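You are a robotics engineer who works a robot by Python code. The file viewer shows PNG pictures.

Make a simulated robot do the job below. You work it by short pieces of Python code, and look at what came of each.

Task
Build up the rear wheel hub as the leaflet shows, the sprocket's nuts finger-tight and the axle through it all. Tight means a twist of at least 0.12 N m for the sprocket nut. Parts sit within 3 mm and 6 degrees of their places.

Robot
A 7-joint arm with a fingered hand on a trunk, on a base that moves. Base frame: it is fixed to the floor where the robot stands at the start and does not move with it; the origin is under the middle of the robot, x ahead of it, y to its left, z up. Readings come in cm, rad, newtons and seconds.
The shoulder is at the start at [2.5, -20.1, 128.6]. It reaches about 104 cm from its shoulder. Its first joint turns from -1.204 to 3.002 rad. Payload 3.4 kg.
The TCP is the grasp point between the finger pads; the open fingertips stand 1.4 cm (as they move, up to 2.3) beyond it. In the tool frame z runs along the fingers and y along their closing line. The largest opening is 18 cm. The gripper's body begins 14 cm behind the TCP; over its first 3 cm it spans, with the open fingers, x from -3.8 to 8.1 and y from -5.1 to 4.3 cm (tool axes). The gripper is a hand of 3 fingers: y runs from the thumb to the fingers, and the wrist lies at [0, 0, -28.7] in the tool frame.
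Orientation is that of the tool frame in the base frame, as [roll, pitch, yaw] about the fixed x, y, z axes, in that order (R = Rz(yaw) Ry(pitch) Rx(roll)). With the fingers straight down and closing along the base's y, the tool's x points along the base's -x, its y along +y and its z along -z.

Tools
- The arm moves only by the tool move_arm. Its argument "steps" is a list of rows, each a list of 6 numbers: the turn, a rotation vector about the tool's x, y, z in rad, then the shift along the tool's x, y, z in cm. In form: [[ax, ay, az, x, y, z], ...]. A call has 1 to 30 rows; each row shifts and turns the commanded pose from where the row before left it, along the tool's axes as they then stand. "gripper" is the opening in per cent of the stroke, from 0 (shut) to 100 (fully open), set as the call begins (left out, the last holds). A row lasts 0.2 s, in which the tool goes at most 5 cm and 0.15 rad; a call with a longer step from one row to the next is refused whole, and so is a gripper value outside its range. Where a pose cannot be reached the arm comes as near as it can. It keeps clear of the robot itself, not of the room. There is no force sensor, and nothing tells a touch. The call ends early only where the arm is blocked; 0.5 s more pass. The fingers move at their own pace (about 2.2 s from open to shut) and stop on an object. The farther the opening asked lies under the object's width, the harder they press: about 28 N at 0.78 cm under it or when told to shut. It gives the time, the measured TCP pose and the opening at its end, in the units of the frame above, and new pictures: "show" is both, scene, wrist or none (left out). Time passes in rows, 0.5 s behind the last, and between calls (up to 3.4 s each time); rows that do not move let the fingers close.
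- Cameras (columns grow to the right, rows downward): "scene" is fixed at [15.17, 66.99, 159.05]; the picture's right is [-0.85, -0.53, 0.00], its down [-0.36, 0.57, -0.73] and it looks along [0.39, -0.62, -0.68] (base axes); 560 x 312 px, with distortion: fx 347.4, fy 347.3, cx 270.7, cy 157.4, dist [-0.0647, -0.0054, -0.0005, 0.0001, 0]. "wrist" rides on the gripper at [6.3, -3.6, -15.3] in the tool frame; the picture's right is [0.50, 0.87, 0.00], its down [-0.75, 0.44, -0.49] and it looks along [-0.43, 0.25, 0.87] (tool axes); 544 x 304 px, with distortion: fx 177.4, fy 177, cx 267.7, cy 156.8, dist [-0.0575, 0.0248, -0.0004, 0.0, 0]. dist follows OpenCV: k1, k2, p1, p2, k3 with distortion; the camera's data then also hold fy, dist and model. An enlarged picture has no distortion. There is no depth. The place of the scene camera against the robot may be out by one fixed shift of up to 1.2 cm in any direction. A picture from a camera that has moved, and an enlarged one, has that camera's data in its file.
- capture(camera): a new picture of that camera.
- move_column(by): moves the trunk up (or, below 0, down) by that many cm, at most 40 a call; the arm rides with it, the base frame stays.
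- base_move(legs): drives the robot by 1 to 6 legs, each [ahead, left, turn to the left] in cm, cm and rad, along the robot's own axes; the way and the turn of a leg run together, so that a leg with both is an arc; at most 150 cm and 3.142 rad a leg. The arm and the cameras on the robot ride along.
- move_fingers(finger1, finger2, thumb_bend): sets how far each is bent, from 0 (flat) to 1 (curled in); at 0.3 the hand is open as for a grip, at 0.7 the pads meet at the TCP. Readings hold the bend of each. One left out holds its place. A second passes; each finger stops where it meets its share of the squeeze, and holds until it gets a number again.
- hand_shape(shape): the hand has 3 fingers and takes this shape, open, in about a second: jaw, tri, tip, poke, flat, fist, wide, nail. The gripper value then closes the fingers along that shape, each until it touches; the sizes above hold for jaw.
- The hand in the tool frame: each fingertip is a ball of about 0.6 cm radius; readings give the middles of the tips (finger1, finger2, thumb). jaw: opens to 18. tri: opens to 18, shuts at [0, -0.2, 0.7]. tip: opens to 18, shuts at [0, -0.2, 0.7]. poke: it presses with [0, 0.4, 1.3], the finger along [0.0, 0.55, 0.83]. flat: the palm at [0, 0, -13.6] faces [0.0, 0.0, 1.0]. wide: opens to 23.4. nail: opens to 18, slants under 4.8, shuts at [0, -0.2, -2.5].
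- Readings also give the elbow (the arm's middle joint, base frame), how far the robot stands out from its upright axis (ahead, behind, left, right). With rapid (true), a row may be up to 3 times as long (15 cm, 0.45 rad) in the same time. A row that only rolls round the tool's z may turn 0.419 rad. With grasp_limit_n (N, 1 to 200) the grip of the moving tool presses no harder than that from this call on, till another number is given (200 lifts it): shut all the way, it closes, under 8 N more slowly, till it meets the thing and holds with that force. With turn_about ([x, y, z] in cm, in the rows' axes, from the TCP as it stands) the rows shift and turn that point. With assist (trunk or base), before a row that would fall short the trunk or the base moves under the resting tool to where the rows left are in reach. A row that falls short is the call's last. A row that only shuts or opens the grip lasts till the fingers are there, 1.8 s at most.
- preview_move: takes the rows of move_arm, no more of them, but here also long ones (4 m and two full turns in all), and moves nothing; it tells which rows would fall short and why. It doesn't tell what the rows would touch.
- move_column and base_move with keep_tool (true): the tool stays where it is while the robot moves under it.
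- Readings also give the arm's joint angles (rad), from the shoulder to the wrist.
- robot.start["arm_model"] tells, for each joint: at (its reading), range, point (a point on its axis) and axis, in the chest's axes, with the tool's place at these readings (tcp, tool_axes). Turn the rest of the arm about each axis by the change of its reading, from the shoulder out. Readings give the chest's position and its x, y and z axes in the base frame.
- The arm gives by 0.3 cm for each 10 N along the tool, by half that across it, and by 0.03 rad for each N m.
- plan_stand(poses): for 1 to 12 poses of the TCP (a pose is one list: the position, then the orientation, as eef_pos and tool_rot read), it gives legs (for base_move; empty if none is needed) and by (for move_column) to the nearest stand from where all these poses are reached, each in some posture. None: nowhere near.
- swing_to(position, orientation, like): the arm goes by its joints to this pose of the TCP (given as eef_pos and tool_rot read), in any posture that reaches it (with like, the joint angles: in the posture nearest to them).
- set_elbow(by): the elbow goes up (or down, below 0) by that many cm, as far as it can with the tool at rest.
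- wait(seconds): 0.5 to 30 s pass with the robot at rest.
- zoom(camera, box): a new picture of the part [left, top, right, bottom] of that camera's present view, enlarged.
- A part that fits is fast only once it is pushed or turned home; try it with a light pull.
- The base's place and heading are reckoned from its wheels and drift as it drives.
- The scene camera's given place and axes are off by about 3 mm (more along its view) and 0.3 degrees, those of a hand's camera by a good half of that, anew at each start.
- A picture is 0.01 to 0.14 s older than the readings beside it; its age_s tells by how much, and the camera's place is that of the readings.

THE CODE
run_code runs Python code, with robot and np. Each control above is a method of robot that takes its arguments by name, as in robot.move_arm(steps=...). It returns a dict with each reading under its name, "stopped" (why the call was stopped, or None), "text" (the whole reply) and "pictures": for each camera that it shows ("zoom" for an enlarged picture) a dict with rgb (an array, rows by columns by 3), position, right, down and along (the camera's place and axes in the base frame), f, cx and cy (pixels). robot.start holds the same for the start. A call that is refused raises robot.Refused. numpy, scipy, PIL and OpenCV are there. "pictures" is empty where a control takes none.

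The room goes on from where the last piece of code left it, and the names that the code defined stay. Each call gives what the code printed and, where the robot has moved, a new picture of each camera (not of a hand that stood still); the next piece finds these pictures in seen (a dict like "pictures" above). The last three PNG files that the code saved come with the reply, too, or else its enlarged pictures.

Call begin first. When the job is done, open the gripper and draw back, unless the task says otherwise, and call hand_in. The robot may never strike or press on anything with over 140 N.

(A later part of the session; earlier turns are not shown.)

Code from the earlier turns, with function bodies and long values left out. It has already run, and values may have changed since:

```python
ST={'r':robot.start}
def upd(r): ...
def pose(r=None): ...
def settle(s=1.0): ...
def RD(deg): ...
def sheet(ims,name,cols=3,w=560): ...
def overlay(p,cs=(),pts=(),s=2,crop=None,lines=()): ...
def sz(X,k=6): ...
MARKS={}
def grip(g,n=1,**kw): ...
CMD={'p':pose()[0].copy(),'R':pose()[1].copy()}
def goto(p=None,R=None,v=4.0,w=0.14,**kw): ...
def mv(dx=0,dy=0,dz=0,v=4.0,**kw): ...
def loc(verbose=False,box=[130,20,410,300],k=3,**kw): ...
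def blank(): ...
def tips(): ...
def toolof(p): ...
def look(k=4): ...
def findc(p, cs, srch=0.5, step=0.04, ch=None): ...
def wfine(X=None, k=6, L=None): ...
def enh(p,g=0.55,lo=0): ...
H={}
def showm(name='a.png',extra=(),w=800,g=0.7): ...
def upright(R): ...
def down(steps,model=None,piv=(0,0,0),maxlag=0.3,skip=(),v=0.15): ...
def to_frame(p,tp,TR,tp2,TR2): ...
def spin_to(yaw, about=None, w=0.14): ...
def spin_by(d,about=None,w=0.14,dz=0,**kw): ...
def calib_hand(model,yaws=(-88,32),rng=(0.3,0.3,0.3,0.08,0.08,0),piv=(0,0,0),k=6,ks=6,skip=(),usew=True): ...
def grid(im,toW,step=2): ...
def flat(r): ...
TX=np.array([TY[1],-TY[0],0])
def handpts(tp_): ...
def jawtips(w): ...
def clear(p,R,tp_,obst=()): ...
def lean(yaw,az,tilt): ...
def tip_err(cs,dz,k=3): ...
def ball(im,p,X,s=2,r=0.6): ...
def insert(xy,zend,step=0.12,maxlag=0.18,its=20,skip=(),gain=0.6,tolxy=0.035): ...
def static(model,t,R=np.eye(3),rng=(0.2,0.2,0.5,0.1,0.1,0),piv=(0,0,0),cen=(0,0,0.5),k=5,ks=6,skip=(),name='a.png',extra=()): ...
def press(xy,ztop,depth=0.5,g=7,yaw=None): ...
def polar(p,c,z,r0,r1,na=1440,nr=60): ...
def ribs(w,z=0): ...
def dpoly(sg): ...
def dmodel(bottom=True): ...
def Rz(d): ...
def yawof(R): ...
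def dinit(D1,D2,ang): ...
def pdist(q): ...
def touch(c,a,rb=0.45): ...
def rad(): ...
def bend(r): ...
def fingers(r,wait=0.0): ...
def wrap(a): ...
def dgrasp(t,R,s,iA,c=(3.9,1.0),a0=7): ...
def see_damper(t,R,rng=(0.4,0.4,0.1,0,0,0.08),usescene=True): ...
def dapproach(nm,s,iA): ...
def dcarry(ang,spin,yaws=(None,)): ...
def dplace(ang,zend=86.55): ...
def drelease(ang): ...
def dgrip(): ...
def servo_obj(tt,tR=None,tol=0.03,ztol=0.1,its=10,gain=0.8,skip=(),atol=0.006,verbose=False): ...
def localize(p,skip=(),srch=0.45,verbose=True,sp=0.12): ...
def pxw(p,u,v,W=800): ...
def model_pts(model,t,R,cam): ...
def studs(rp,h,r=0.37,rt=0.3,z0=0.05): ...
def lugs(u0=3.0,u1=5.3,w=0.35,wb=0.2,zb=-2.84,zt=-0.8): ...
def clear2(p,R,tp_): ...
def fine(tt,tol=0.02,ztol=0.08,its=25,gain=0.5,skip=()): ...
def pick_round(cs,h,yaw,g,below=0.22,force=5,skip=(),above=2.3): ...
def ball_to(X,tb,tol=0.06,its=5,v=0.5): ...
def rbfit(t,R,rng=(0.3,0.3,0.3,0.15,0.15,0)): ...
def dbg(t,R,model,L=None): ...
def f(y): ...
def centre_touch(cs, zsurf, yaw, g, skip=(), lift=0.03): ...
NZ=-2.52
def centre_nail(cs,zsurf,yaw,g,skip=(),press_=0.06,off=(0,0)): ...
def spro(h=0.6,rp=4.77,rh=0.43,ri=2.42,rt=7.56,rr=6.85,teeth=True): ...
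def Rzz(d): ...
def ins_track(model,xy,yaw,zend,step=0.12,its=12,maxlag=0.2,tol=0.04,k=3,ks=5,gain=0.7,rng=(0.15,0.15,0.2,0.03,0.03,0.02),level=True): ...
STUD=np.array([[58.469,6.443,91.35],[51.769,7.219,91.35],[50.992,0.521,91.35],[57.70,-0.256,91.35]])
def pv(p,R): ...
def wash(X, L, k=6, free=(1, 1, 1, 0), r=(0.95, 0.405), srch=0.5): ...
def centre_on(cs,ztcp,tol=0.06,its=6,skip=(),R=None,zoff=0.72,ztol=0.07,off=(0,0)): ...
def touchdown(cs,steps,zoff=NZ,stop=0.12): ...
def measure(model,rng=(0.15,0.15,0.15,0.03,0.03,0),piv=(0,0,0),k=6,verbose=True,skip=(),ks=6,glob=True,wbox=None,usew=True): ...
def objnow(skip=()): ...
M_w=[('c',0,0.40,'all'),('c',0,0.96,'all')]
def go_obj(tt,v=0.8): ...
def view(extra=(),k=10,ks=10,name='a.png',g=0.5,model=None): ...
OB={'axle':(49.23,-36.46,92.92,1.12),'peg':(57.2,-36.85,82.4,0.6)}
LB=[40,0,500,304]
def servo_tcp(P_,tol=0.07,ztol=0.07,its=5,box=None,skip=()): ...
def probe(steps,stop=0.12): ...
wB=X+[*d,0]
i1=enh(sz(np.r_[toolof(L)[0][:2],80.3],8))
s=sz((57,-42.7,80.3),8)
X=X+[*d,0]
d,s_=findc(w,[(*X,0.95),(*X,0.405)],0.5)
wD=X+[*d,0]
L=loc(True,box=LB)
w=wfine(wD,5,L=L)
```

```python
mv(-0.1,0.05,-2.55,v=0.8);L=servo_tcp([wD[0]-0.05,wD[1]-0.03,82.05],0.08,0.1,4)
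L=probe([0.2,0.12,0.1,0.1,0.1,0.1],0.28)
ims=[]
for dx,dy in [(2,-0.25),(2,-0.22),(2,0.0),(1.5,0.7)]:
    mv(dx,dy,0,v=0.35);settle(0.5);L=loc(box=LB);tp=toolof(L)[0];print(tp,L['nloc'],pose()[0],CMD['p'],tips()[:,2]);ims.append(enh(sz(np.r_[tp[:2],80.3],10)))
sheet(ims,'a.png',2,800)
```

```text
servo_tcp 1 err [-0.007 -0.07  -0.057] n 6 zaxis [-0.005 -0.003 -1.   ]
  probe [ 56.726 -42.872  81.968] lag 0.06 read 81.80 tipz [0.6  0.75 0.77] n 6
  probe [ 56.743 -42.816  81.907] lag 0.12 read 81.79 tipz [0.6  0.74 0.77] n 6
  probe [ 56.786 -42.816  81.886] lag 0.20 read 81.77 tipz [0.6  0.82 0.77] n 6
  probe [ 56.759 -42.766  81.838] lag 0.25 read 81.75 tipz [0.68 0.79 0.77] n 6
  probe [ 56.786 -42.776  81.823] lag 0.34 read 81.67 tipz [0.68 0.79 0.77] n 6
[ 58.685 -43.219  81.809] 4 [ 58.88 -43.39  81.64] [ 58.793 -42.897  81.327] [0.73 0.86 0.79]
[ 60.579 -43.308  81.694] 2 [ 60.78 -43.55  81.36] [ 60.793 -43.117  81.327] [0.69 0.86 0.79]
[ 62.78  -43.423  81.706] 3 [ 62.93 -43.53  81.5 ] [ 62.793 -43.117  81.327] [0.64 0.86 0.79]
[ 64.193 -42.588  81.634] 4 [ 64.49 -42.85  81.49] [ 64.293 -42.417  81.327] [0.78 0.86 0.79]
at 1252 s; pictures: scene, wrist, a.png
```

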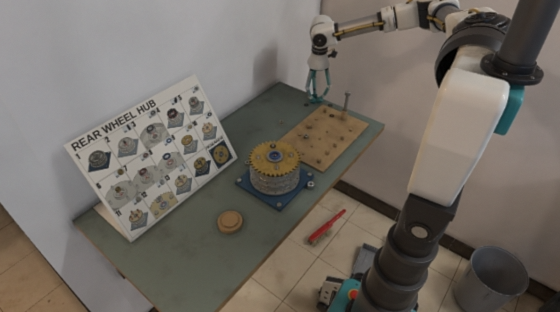

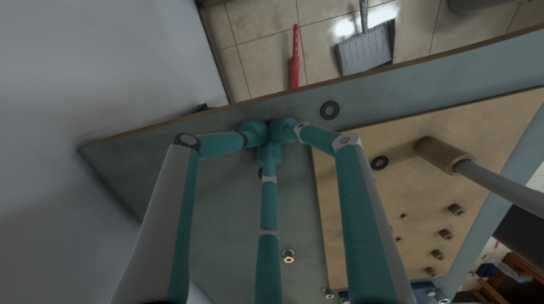

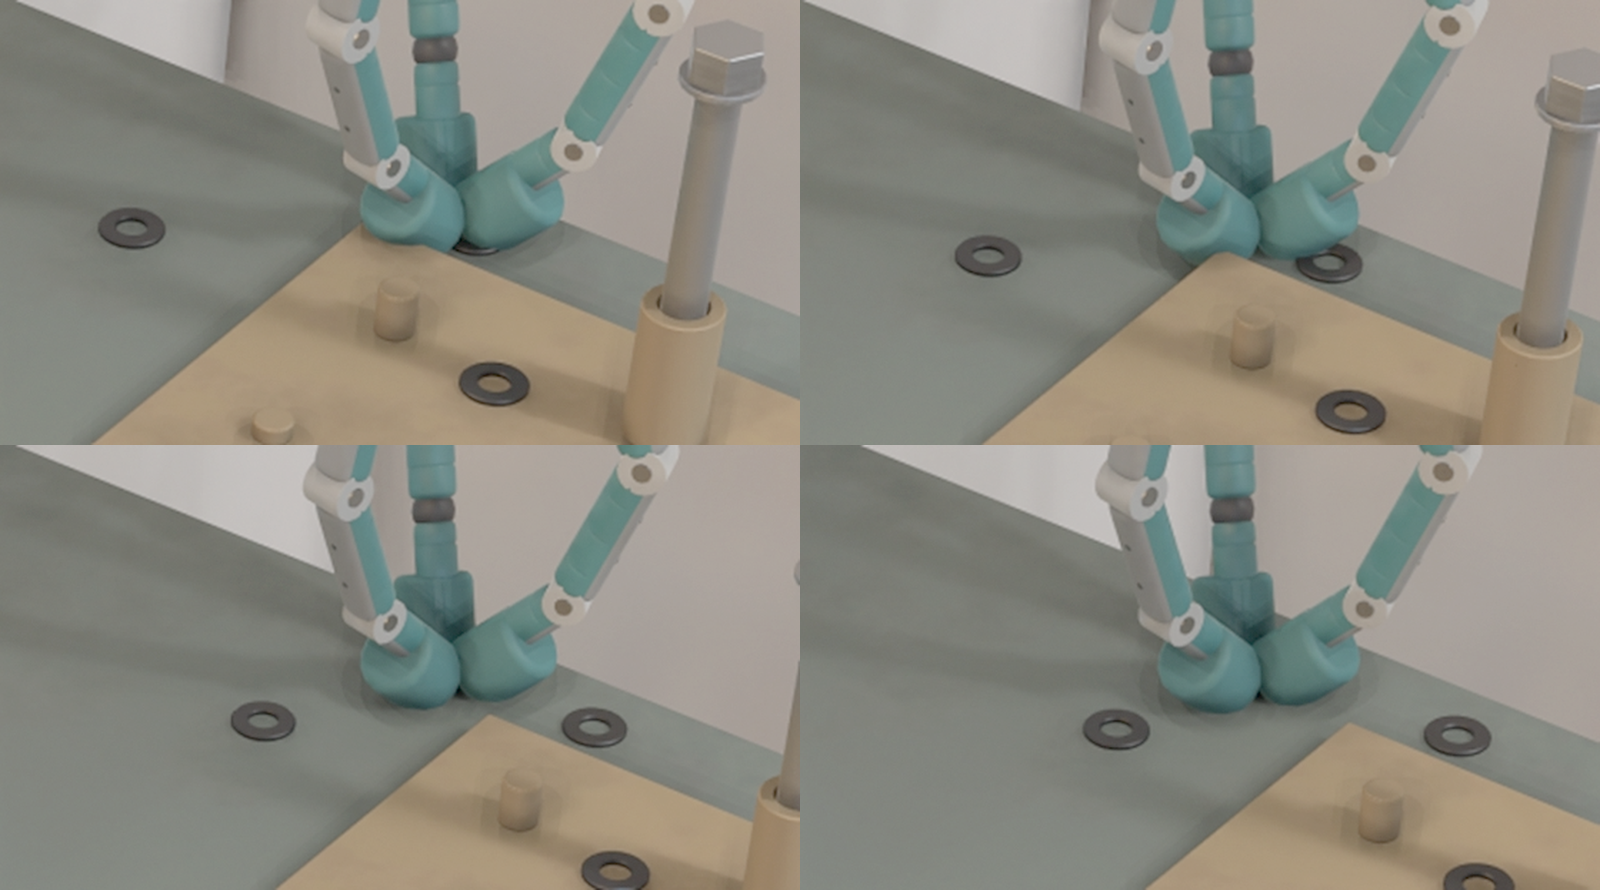

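```python
mv(dz=3,v=0.8);grip(3);settle(0.8);print(rad());L=loc(box=LB)
s=sz((58,-43,80.3),8);X=np.array([58.0,-43.0,80.29]);d,s_=findc(s,[(*X,0.95),(*X,0.405)],1.2);X=X+[*d,0];print(X,s_)
w=wfine(X,5,L=L);d,s_=findc(w,[(*X,0.95),(*X,0.405)],0.5);wD=X+[*d,0];print(wD,s_)
st=wD[:2]-2.1*TX[:2];print(st,clear(np.r_[st,81.7],RD(23.7),tips(),OB))
goto([st[0]+0.05,st[1]+0.2,84.5],RD(23.7),v=1.5);mv(dz=-2.3,v=0.8);L=servo_tcp([*st,82.0],0.1,0.1,4)
L=probe([0.2,0.12,0.1,0.1,0.1],0.14)
ims=[enh(look(4))]
mv(*(2.5*TX),v=0.3);settle(0.5);L=loc(box=LB);tp=toolof(L)[0];print(tp,L['nloc'],pose()[0],CMD['p'],tips()[:,2]);ims.append(enh(sz(np.r_[tp[:2],80.3],10)));ims.append(enh(look(3)))
sheet(ims,'a.png',2,800)
```

```text
[0.86 0.95 0.86]
[ 57.695 -43.06   80.29 ] 2.343048678704946
[ 57.735 -43.     80.29 ] 2.931069867304862
[ 55.648 -42.769] {'wall': 22.17, 'leaf': 41.02, 'table': 0.13, 'axle': 3.73, 'peg': 2.83}
  servo_tcp 1 err [-0.009 -0.017 -0.064] n 7 zaxis [-0.003 -0.004 -1.   ]
  probe [ 55.709 -42.784  81.911] lag 0.05 read 81.79 tipz [0.69 0.73 0.83] n 7
  probe [ 55.608 -42.77   81.856] lag 0.11 read 81.75 tipz [0.69 0.73 0.83] n 7
  probe [ 55.645 -42.803  81.704] lag 0.06 read 81.53 tipz [0.69 0.73 0.83] n 7
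  probe [ 55.575 -42.794  81.635] lag 0.09 read 81.32 tipz [0.69 0.73 0.78] n 6
  probe [ 55.612 -42.746  81.539] lag 0.09 read 81.37 tipz [0.56 0.68 0.64] n 6
[ 58.006 -43.056  81.588] 4 [ 58.13 -43.31  81.45] [ 58.134 -42.864  81.249] [0.71 0.72 0.72]
at 1268 s; pictures: scene, wrist, a.png
```

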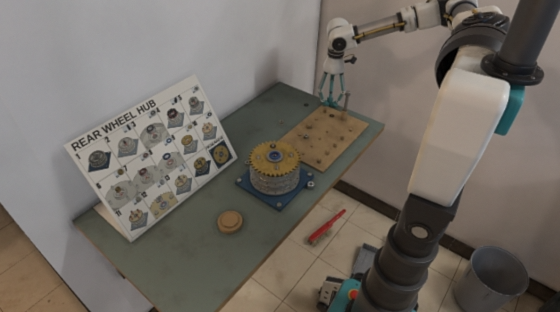

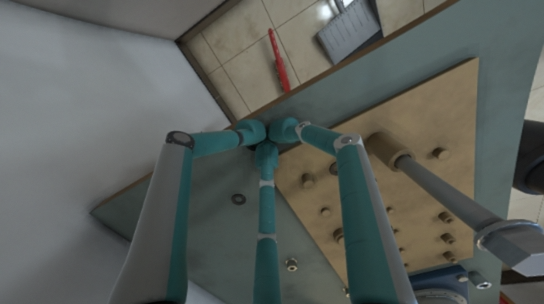

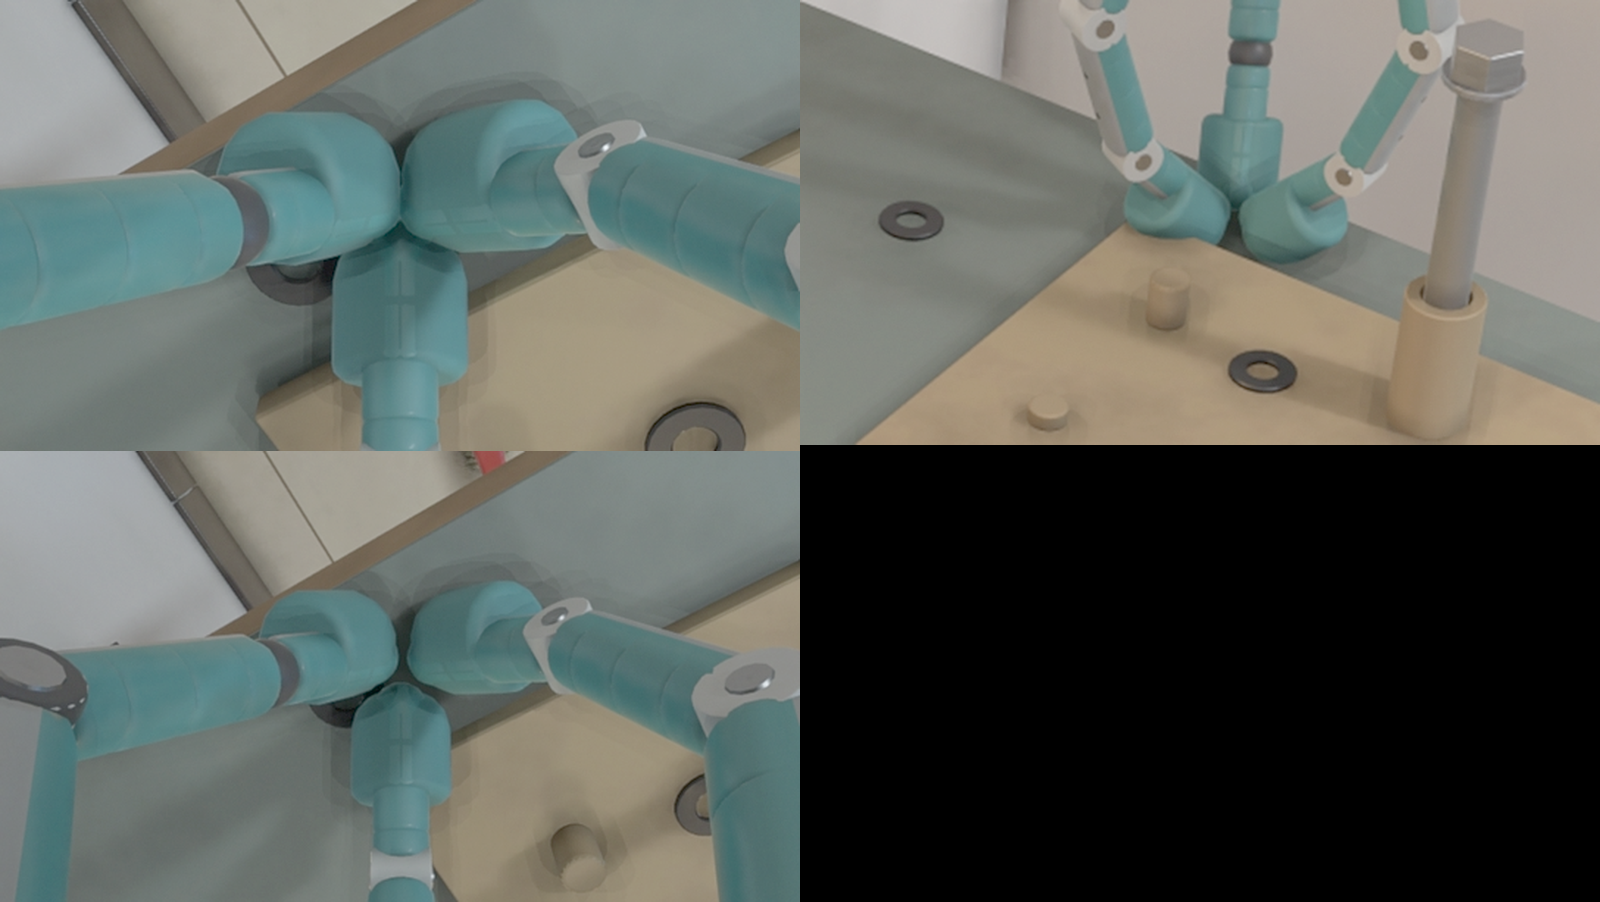

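```python
mv(3.0,-0.25,0.03,v=0.35);settle(0.5);i1=enh(look(3))
mv(1.5,0.35,0,v=0.35);settle(0.5);i2=enh(look(3));L=loc(box=LB);tp=toolof(L)[0];print(tp)
mv(-0.4,0,0.1,v=0.3);mv(dz=3.5,v=0.8);grip(20);settle(1.0);L=loc(box=LB)
X=np.r_[tp[:2]+[1.45,0],80.29];w=wfine(X,4,L=L);d,s_=findc(w,[(*X,0.95),(*X,0.405)],0.9);wD=X+[*d,0];print('wD',wD,s_)
sheet([i1,i2,enh(sz(X,8)),overlay(enh(w),[(*wD,0.95)])],'a.png',2,800)
```

```text
[ 62.35  -43.024  81.645]
wD [ 64.06  -43.529  80.29 ] 2.632064172847474
at 1278 s; pictures: scene, wrist, a.png
```

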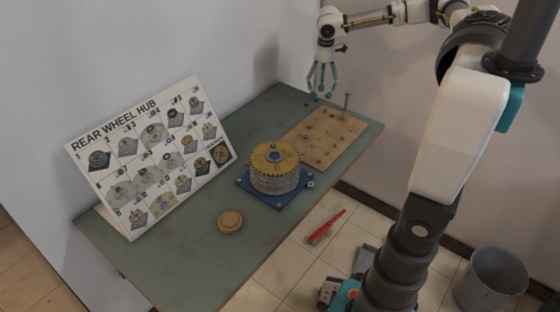

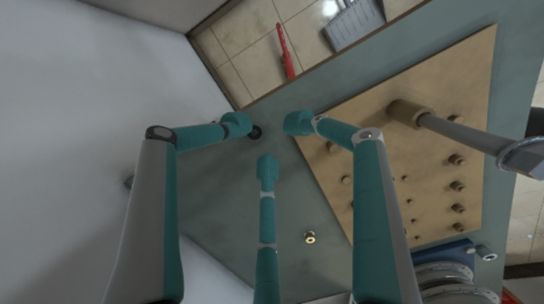

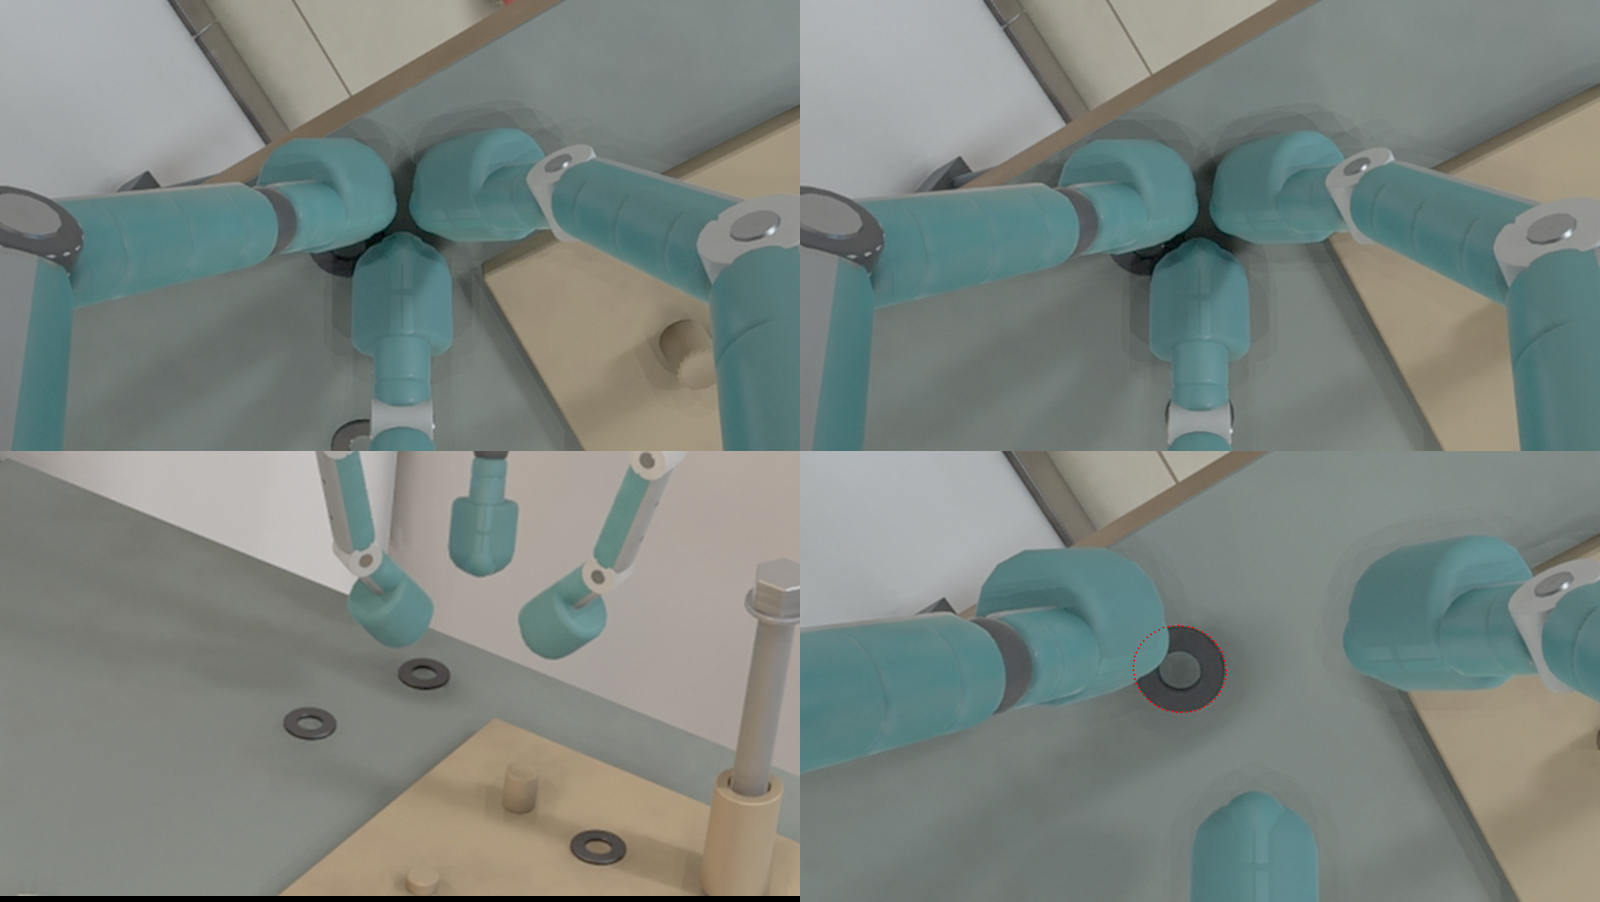

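```python
mv(dz=13,v=3);grip(13);settle(0.8);print(rad())
wC=np.array([53.81,-35.87,81.09])
for p_,ps in (([53.81,-35.87],-142.2),([53.7,-33],-112),([53.5,-30],-94)): print(clear(np.r_[p_,82.35],RD(ps),tips(),OB))
goto([*wC[:2],98.5],v=3);spin_to(-142.2);settle(0.5);print(ST['r']['joint angles'])
pv(np.r_[wC[:2],82.3],RD(-142.2))
OLDM['wC']=MARKS.pop('wC')
L=loc(True,box=LB);tp=toolof(L)[0];mv(wC[0]-tp[0],wC[1]-tp[1],0)
mv(dz=-11,v=1.5);settle(0.6);L=loc(True,box=LB);print(toolof(L)[0],ST['r']['joint angles']);w=wfine(wC,5,L=L)
sheet([overlay(enh(w),[(*wC,0.95),(*wC,0.405)]),enh(sz(wC+[0,0,7],4))],'a.png',2,900)
```

```text
[1.82 1.88 1.86]
{'wall': 24.76, 'leaf': 34.14, 'table': 0.9, 'axle': 1.26, 'peg': 0.47}
{'wall': 25.19, 'leaf': 32.94, 'table': 0.9, 'axle': 1.87, 'peg': 2.22}
{'wall': 25.72, 'leaf': 29.84, 'table': 0.9, 'axle': 3.36, 'peg': 3.68}
[1.169, 1.51, -1.175, 2.175, 1.536, -1.574, 1.567]
every row is in reach
fingertips at the last pose, as now bent (base frame): [[55.7, -36.1, 81.6], [53.2, -38.1, 81.7], [52.8, -35.0, 81.6]]
loc n=3 (bc1,pg5,pg6) med 0.20 px d [-0.025  0.239  0.011] [ 0.325 -0.005  0.659]
loc n=1 (pg5) med 0.63 px d [-0.072  0.065 -0.009] [0.024 0.033 0.044]
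[ 53.818 -35.919  87.67 ] [0.988, 1.461, -1.286, 2.121, 1.342, -1.347, 1.585]
at 1291 s; pictures: scene, wrist, a.png
```

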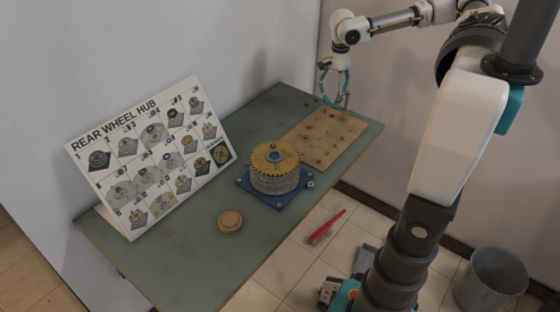

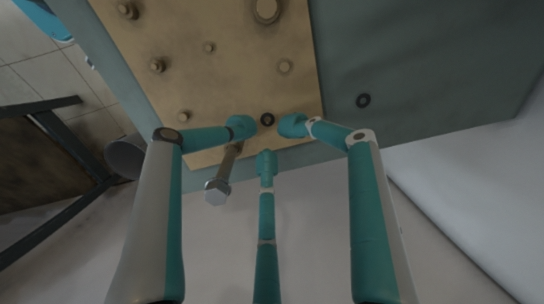

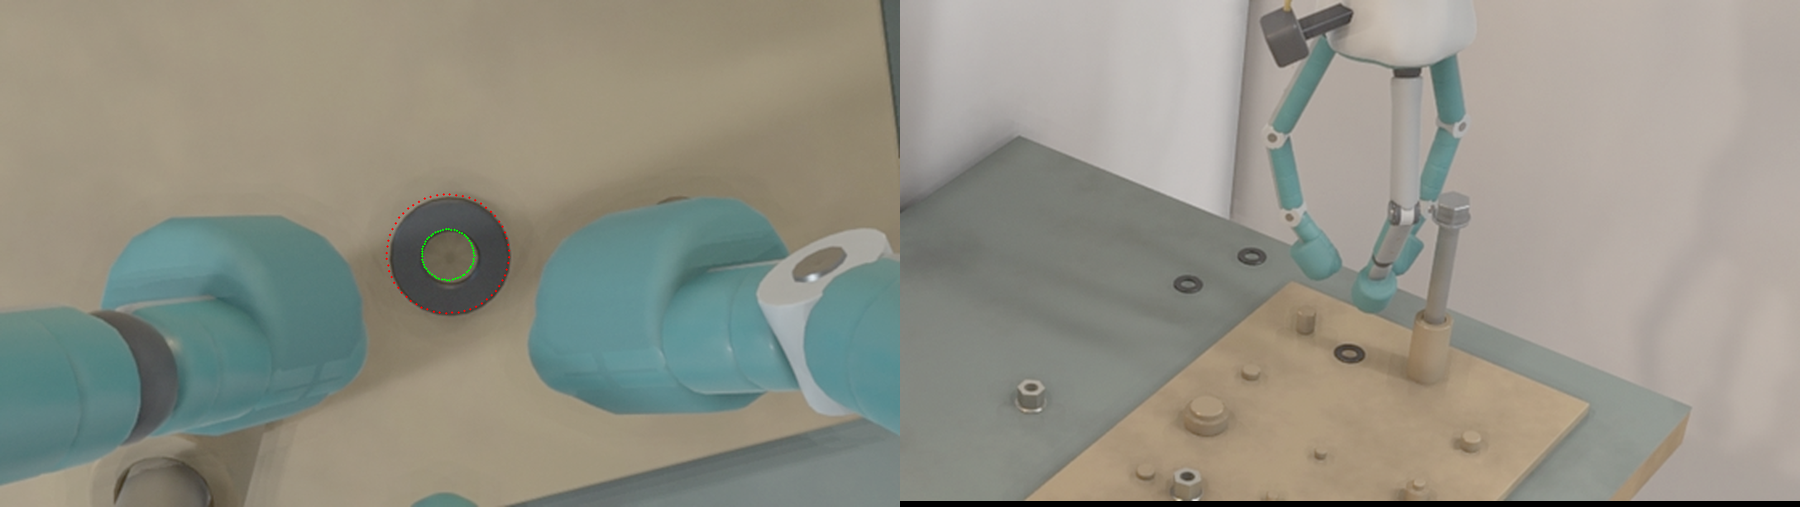

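```python
MARKS['wB']=dict(OLDM['wA'],X=wB.copy());MARKS['wD']=dict(OLDM['wA'],X=wD.copy())
grip(11);spin_to(-132);settle(0.5);print(clear(np.r_[wC[:2],82.35],RD(-132),tips(),OB))
LB=[40,0,500,304];L=loc(True,box=LB)
cs=[(*wC,0.95),(*wC,0.405)]
mv(dz=-3.7,v=1.0);cs=centre_on(cs,83.9,0.1,3,ztol=0.12);mv(dz=-1.15,v=0.5);cs=centre_on(cs,82.7,0.06,6,ztol=0.07)
touchdown(cs,[0.2,0.12,0.1,0.1,0.1],zoff=0.72,stop=0.14)
i1=enh(look(5));grip(0,grasp_limit_n=3);settle(1.0);print(rad(),tips()[:,2])
sheet([i1,enh(look(5)),enh(sz(wC+[0,0,5],5))],'a.png',2,900)
```

```text
{'wall': 24.76, 'leaf': 34.48, 'table': 0.84, 'axle': 1.26, 'peg': 0.9}
loc n=3 (bc1,pg5,wB) med 0.16 px d [-0.036  0.228 -0.034] [ 0.099 -0.08   0.587]
  centre 1 err [ 0.035  0.007 -0.03 ] score 2.70 n 2 at [ 53.855 -35.885] zax [-0.005 -0.004]
  centre 0 err [-0.027 -0.029 -0.049] score 2.59 n 3 at [ 53.825 -35.895] zax [-0.003 -0.006]
  td z 82.581 lag 0.03 read 82.58 exy [-0.006 -0.024] tipz [0.74 0.77 0.7 ] n 3
  td z 82.405 lag -0.03 read 82.32 exy [ 0.021 -0.081] tipz [0.74 0.77 0.7 ] n 3
  td z 82.338 lag 0.01 read 82.17 exy [ 0.008 -0.014] tipz [0.74 0.77 0.7 ] n 3
  td z 82.321 lag 0.09 read 82.25 exy [ 0.019 -0.082] tipz [0.74 0.77 0.7 ] n 3
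  td z 82.321 lag 0.19 read 82.24 exy [ 0.032 -0.077] tipz [0.74 0.77 0.64] n 3
[1.04 0.95 0.82] [0.63 0.71 0.76]
at 1304 s; pictures: scene, wrist, a.png
```

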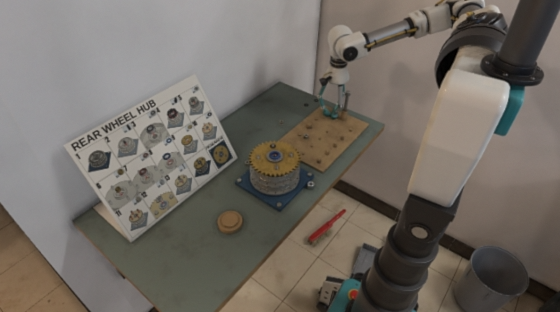

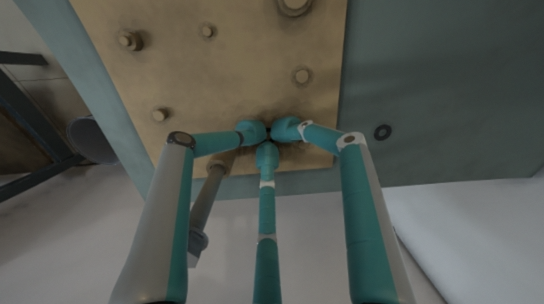

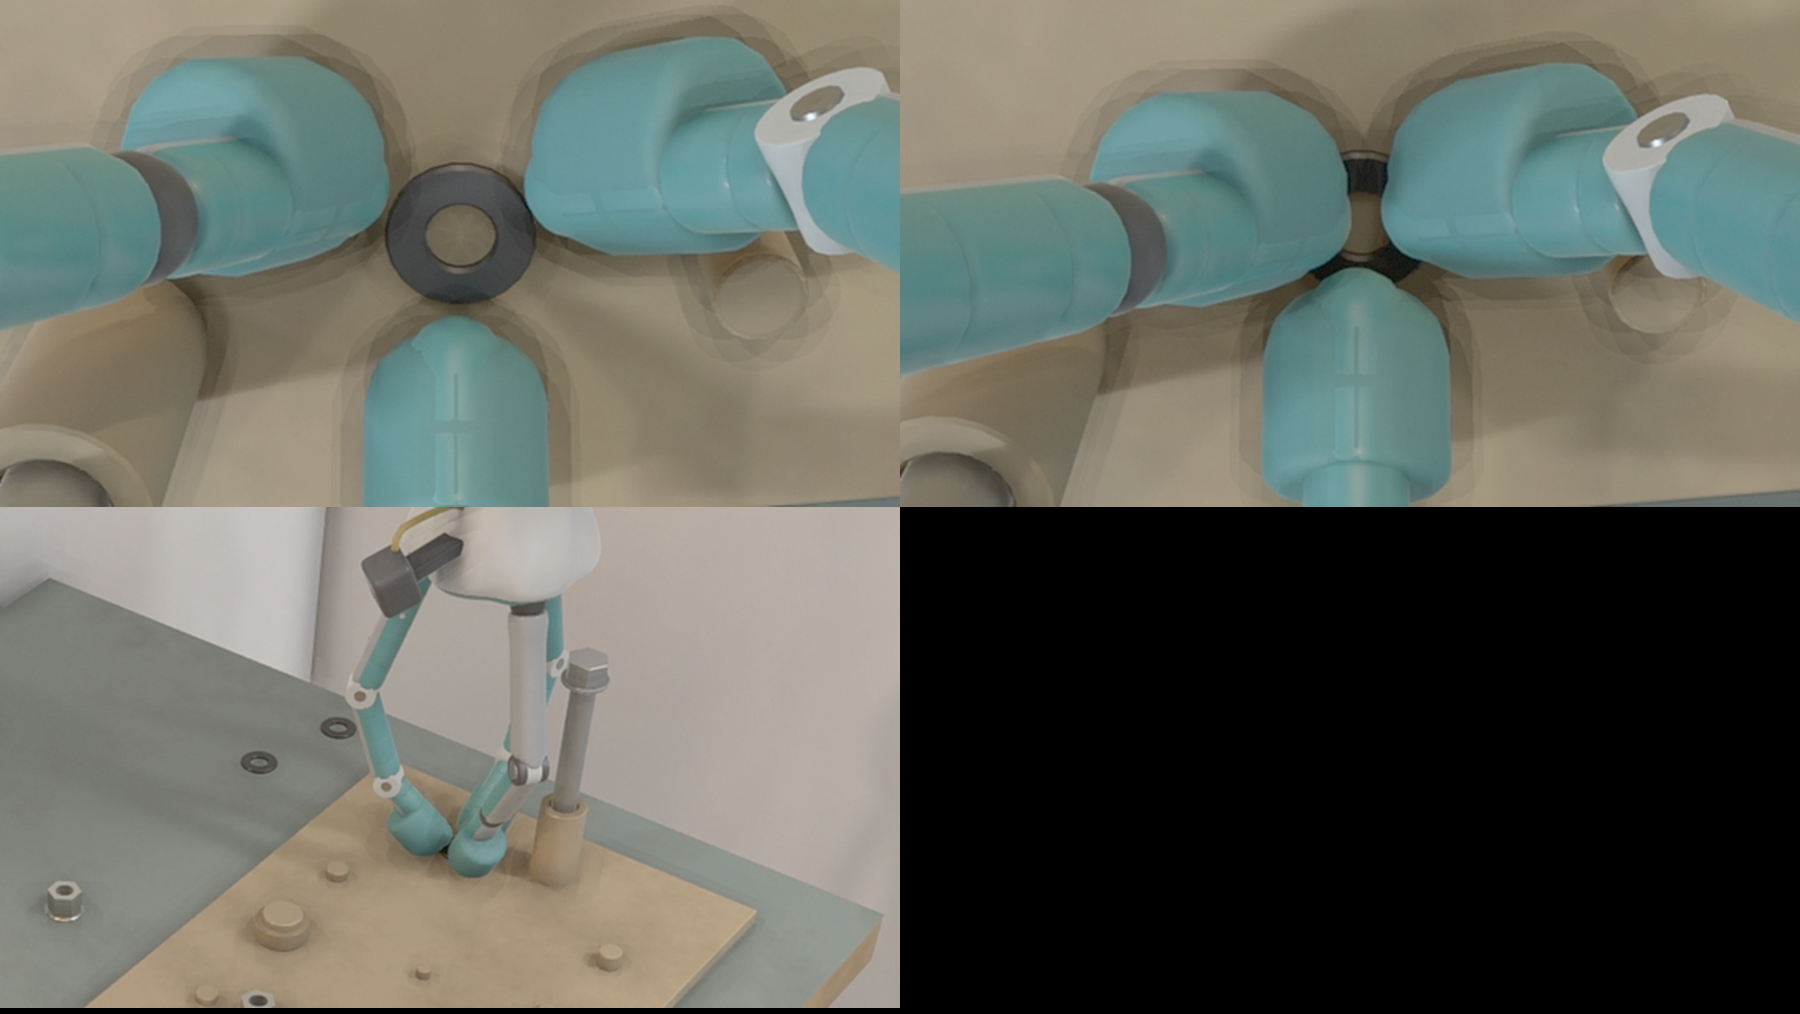

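```python
mv(dz=0.08,v=0.2)
goto(CMD['p']+[-0.15,2.8,0],RD(-110),v=0.35);settle(0.5);print(rad(),tips()[:,2]);i1=enh(look(5))
goto(CMD['p']+[-0.3,2.8,0],RD(-94),v=0.35);settle(0.5);print(rad(),tips()[:,2]);i2=enh(look(5))
grip(12);settle(0.8);mv(dz=2.5,v=0.8);settle(0.6);L=loc(True,box=LB);X=np.r_[toolof(L)[0][:2],81.09]
w=wfine(X,4,L=L);d,s_=findc(w,[(*X,0.95),(*X,0.405)],0.9);wC=X+[*d,0];print('wC',wC,s_)
sheet([i1,i2,overlay(enh(w),[(*wC,0.95)]),enh(sz(wC+[0,0,5],5))],'a.png',2,900)
```

```text
[1.09 0.98 0.82] [0.77 0.7  0.76]
[1.09 0.98 0.82] [0.77 0.7  0.76]
loc n=5 (nut1,nut2,pg6,wB,wD) med 0.26 px d [-0.033  0.174  0.102] [-0.054 -0.05  -0.732]
wC [ 53.419 -30.205  81.09 ] 3.1252662435492753
at 1314 s; pictures: scene, wrist, a.png
```

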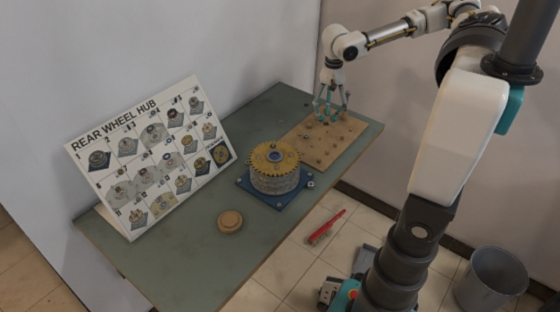

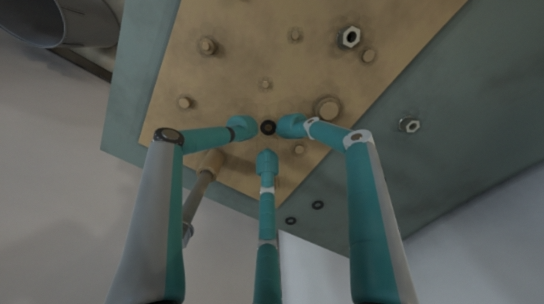

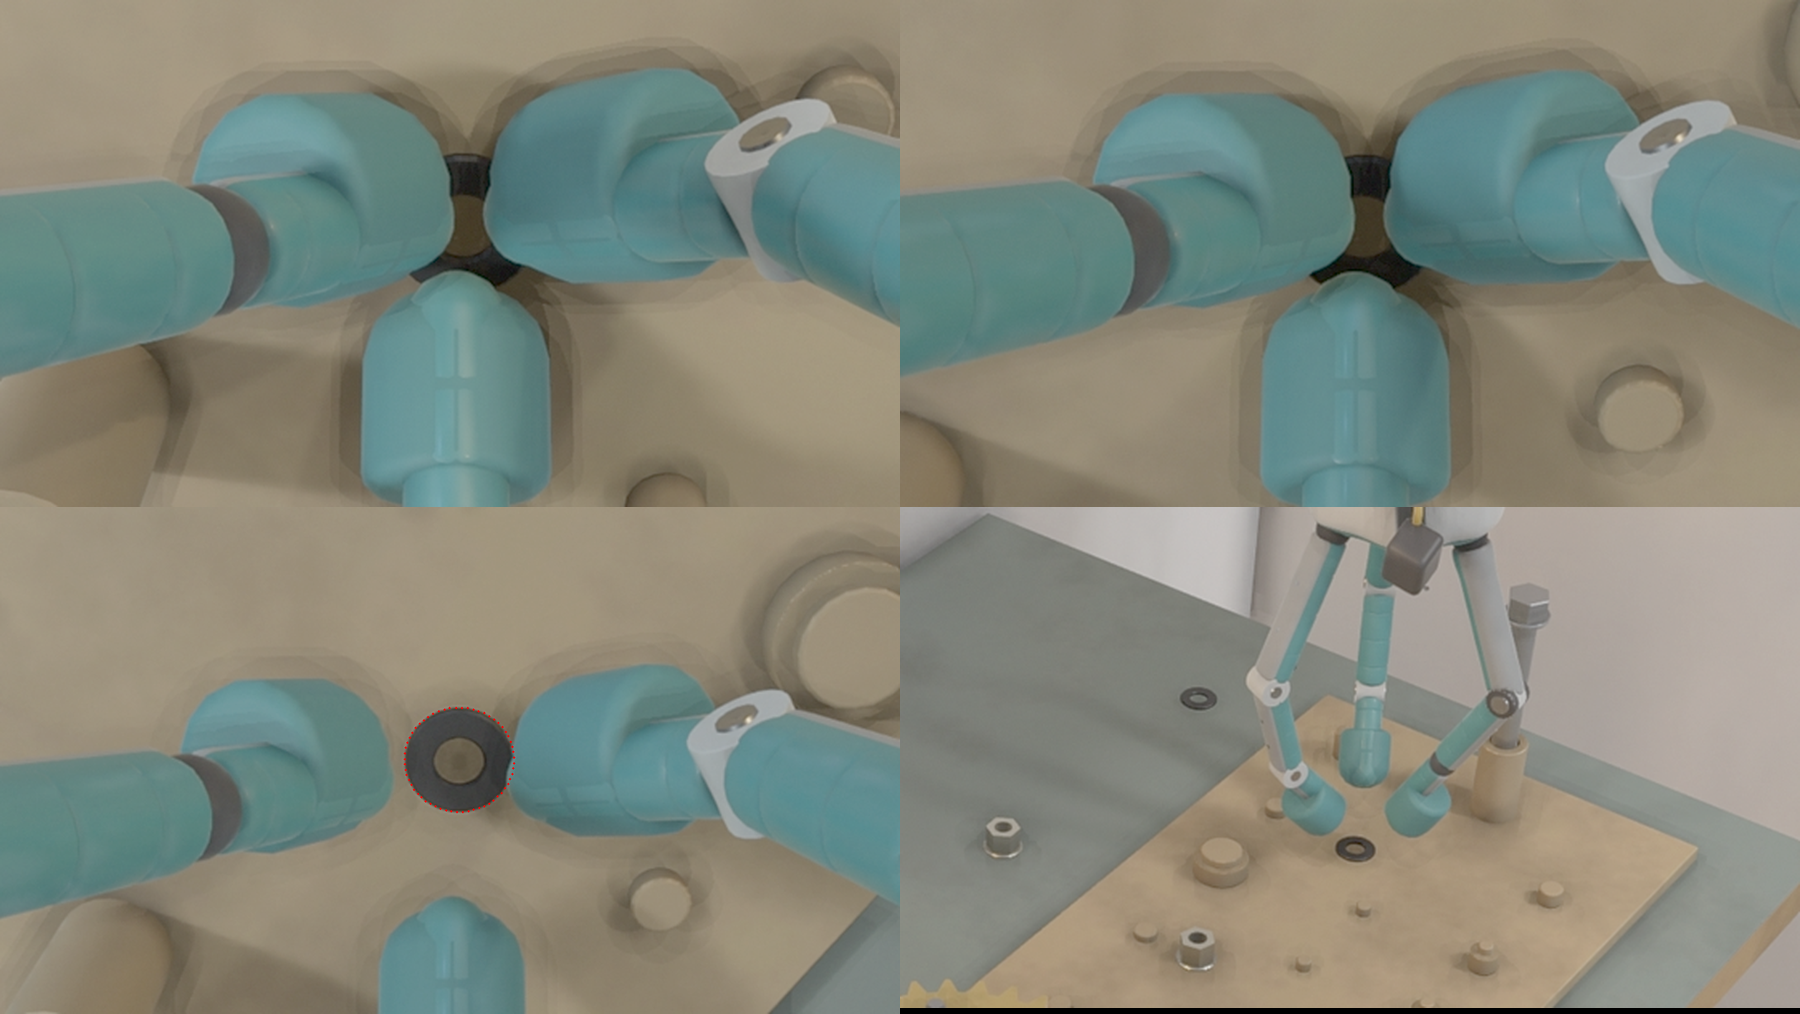

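```python
mv(dz=13,v=3);upd(robot.hand_shape(shape='nail'));grip(16,grasp_limit_n=5);settle(1.5)
OB['big']=(58.03,-25.3,82.3,1.25)
print(clear(np.r_[wC[:2],79.2],RD(-94),tips(),OB))
def wash_down(X,yaw,zs):
    cs=[(*X,0.95),(*X,0.405)];z=zs-1.72
    goto(np.r_[X[:2],CMD['p'][2]],RD(yaw),v=3);goto(np.r_[X[:2],z+4],v=2.5);cs=centre_on(cs,z+4,0.2,2,zoff=NZ,ztol=0.3)
    mv(dz=-2.7,v=1.5);cs=centre_on(cs,z+1.3,0.1,3,zoff=NZ,ztol=0.12);mv(dz=-0.95,v=0.5);cs=centre_on(cs,z+0.3,0.05,8,zoff=NZ,ztol=0.06)
    touchdown(cs,[0.18,0.1,0.1,0.1,0.1,0.1],stop=0.17)
    return cs
cs=wash_down(wC,-94,80.92)
sheet([enh(look(6)),enh(sz(wC+[0,0,5],5))],'a.png',2,900)
```

```text
{'wall': 25.77, 'leaf': 27.46, 'table': 0.88, 'axle': 1.6, 'peg': 2.4, 'big': 1.38}
  centre 1 err [-0.022  0.021 -0.063] score 3.45 n 4 at [ 53.439 -30.185] zax [-0.003 -0.004]
  centre 0 err [0.005 0.075 0.046] score 2.83 n 3 at [ 53.429 -30.23 ] zax [-0.002 -0.002]
  centre 4 err [-0.022  0.01   0.021] score 3.05 n 4 at [ 53.399 -30.22 ] zax [-0.002 -0.002]
  td z 79.343 lag 0.04 read 79.21 exy [-0.003 -0.065] tipz [-2.43 -2.54 -2.42] n 4
  td z 79.314 lag 0.11 read 79.18 exy [-0.04  -0.053] tipz [-2.43 -2.54 -2.42] n 4
  td z 79.210 lag 0.11 read 78.88 exy [-0.033 -0.119] tipz [-2.43 -2.54 -2.44] n 4
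  td z 79.187 lag 0.19 read 79.06 exy [-0.007 -0.114] tipz [-2.43 -2.54 -2.44] n 4
at 1335 s; pictures: scene, wrist, a.png
```

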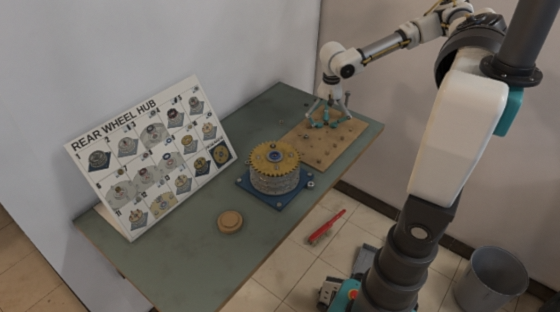

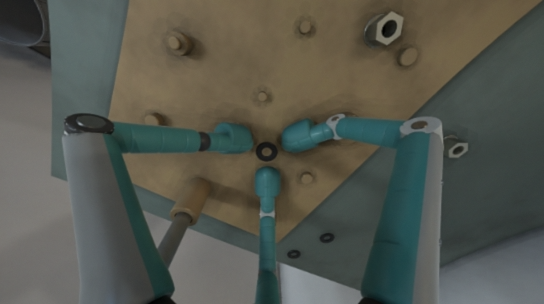

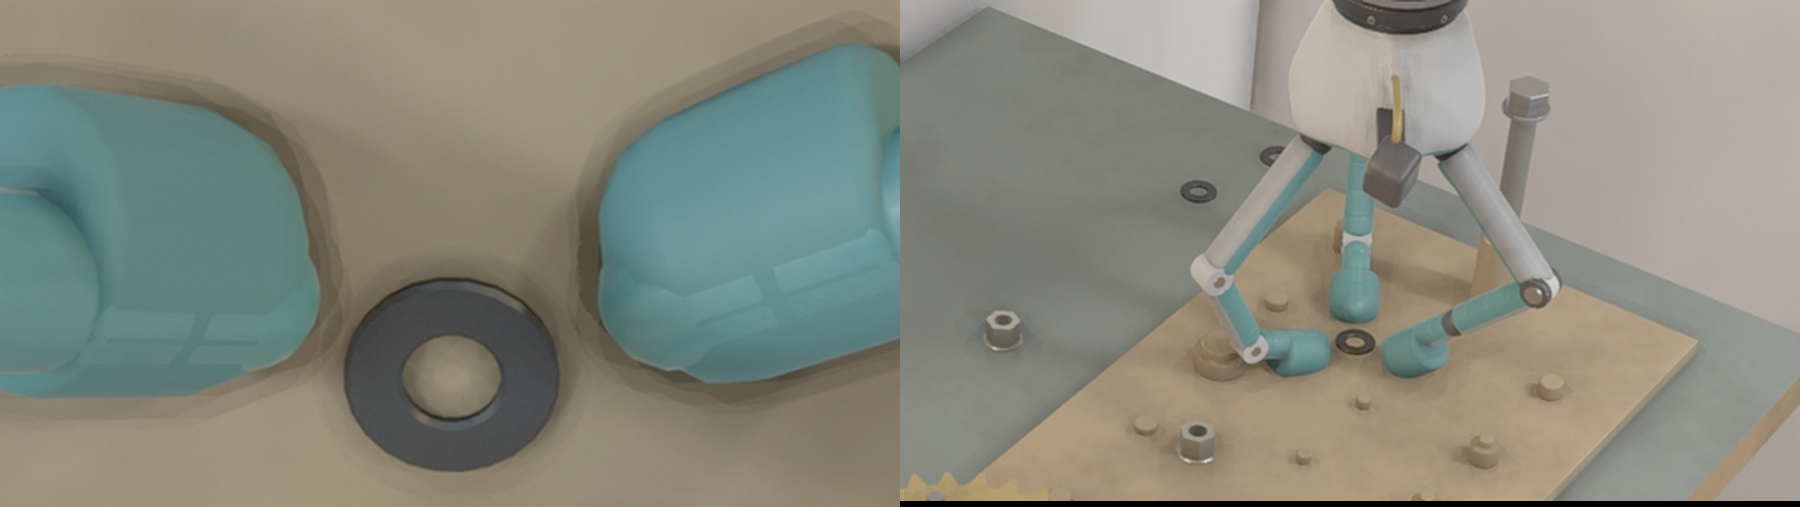

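```python
def wash_lift(X):
    r=grip(0,grasp_limit_n=5);settle(0.8);print(rad(),tips()[:,2],ST['r']['width']);i1=enh(look(6))
    mv(dz=1.0,v=0.8);settle(0.6);print(rad(),tips()[:,2],ST['r']['width']);i3=enh(look(6));settle(3);i5=enh(look(6));print(rad());i4=enh(sz(X,10))
    sheet([i1,i3,i5,i4],'a.png',2,800)
wash_lift(wC)
```

```text
[1.27 1.27 1.26] [-2.47 -2.49 -2.67] 1.41
[1.27 1.27 1.26] [-2.47 -2.49 -2.67] 1.42
[1.27 1.27 1.26]
at 1342 s; pictures: scene, wrist, a.png
```

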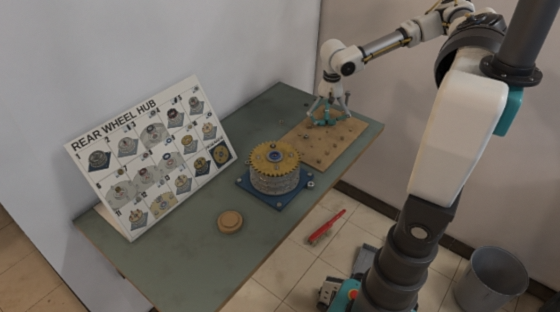

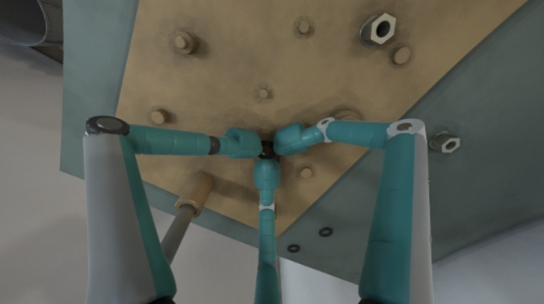

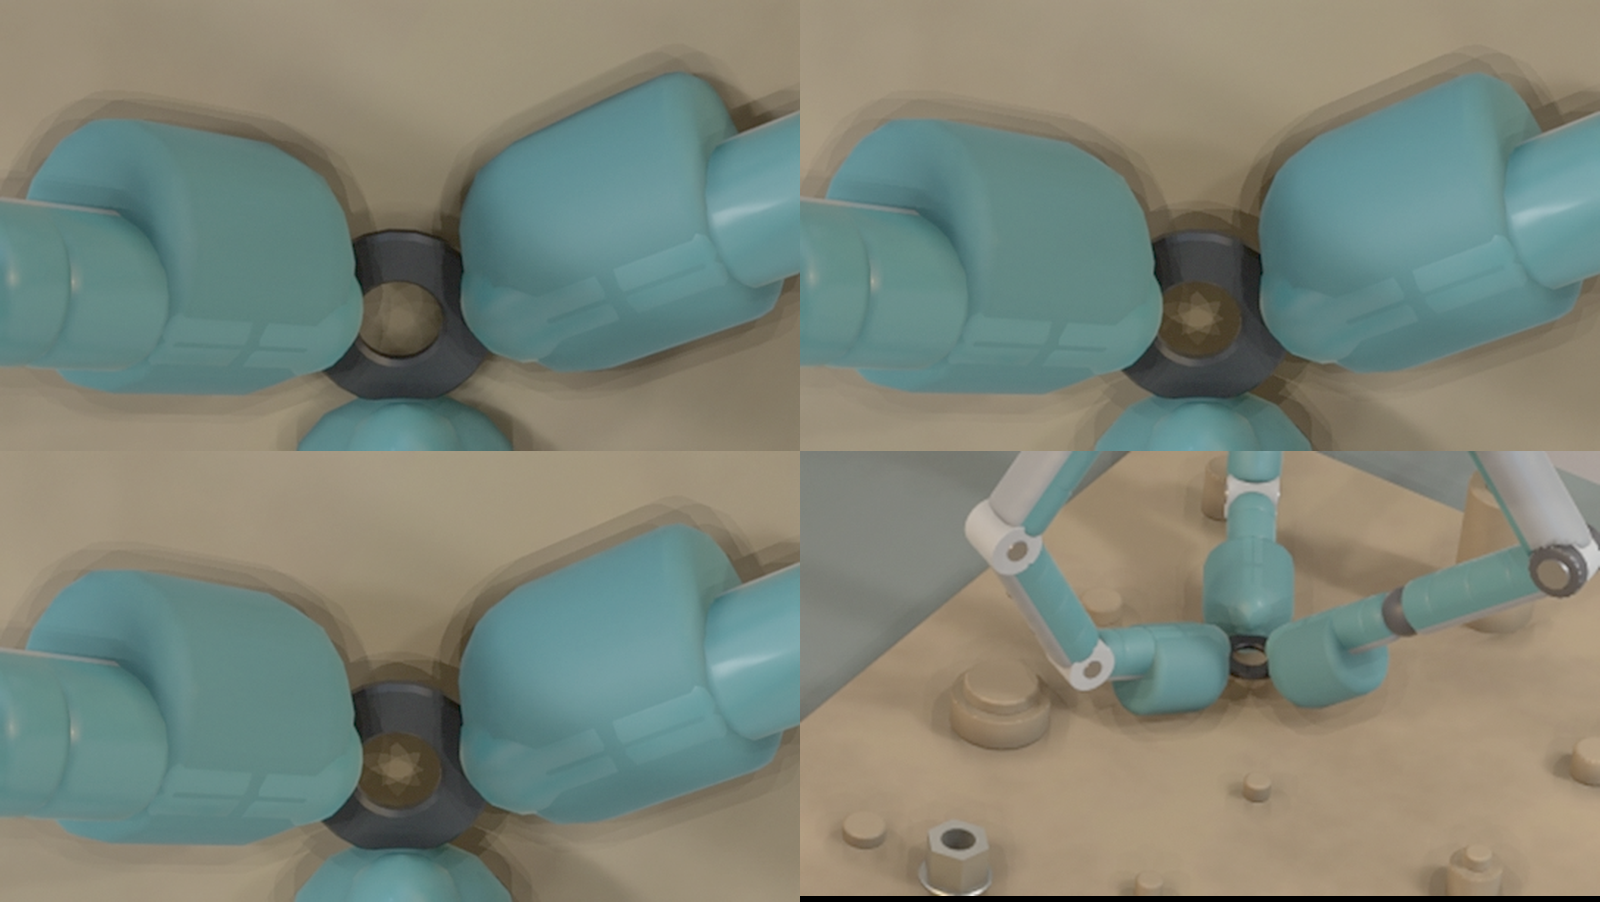

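```python
def wash_carry(S_):
    global LB
    mv(dz=3,v=0.8);mv(dz=94.5-CMD['p'][2],v=2.0)
    goto([S_[0],-14,94.5],v=2.0);spin_to(32,w=0.1)
    goto([S_[0]+0.15,S_[1]+0.35,94.5],RD(32),v=2.0);mv(dz=-3,v=1);settle(0.8);print(rad())
    LB=[100,0,480,304]
    L=loc(box=LB);tp,TR=toolof(L);H.update(t=np.array([0,0,-1.87]),R=TR.T.copy(),cen=(0,0,0))
    t,R=measure(M_w,rng=(0.25,0.25,0.15,0,0,0),k=8,ks=8);print(H['t'],H['L']['nloc'])
    showm(w=950,extra=[(*S_,0.295)])
wash_carry(STUD[2])
```

```text
[0.52 0.46 0.68]
track t [50.923  0.67  93.321] axis [-0. -0.  1.] tilt 0.0 yaw -0.0 [(3, 2), (8, 6)]
[ 0.011  0.221 -1.75 ] 28
at 1356 s; pictures: scene, wrist, a.png
```

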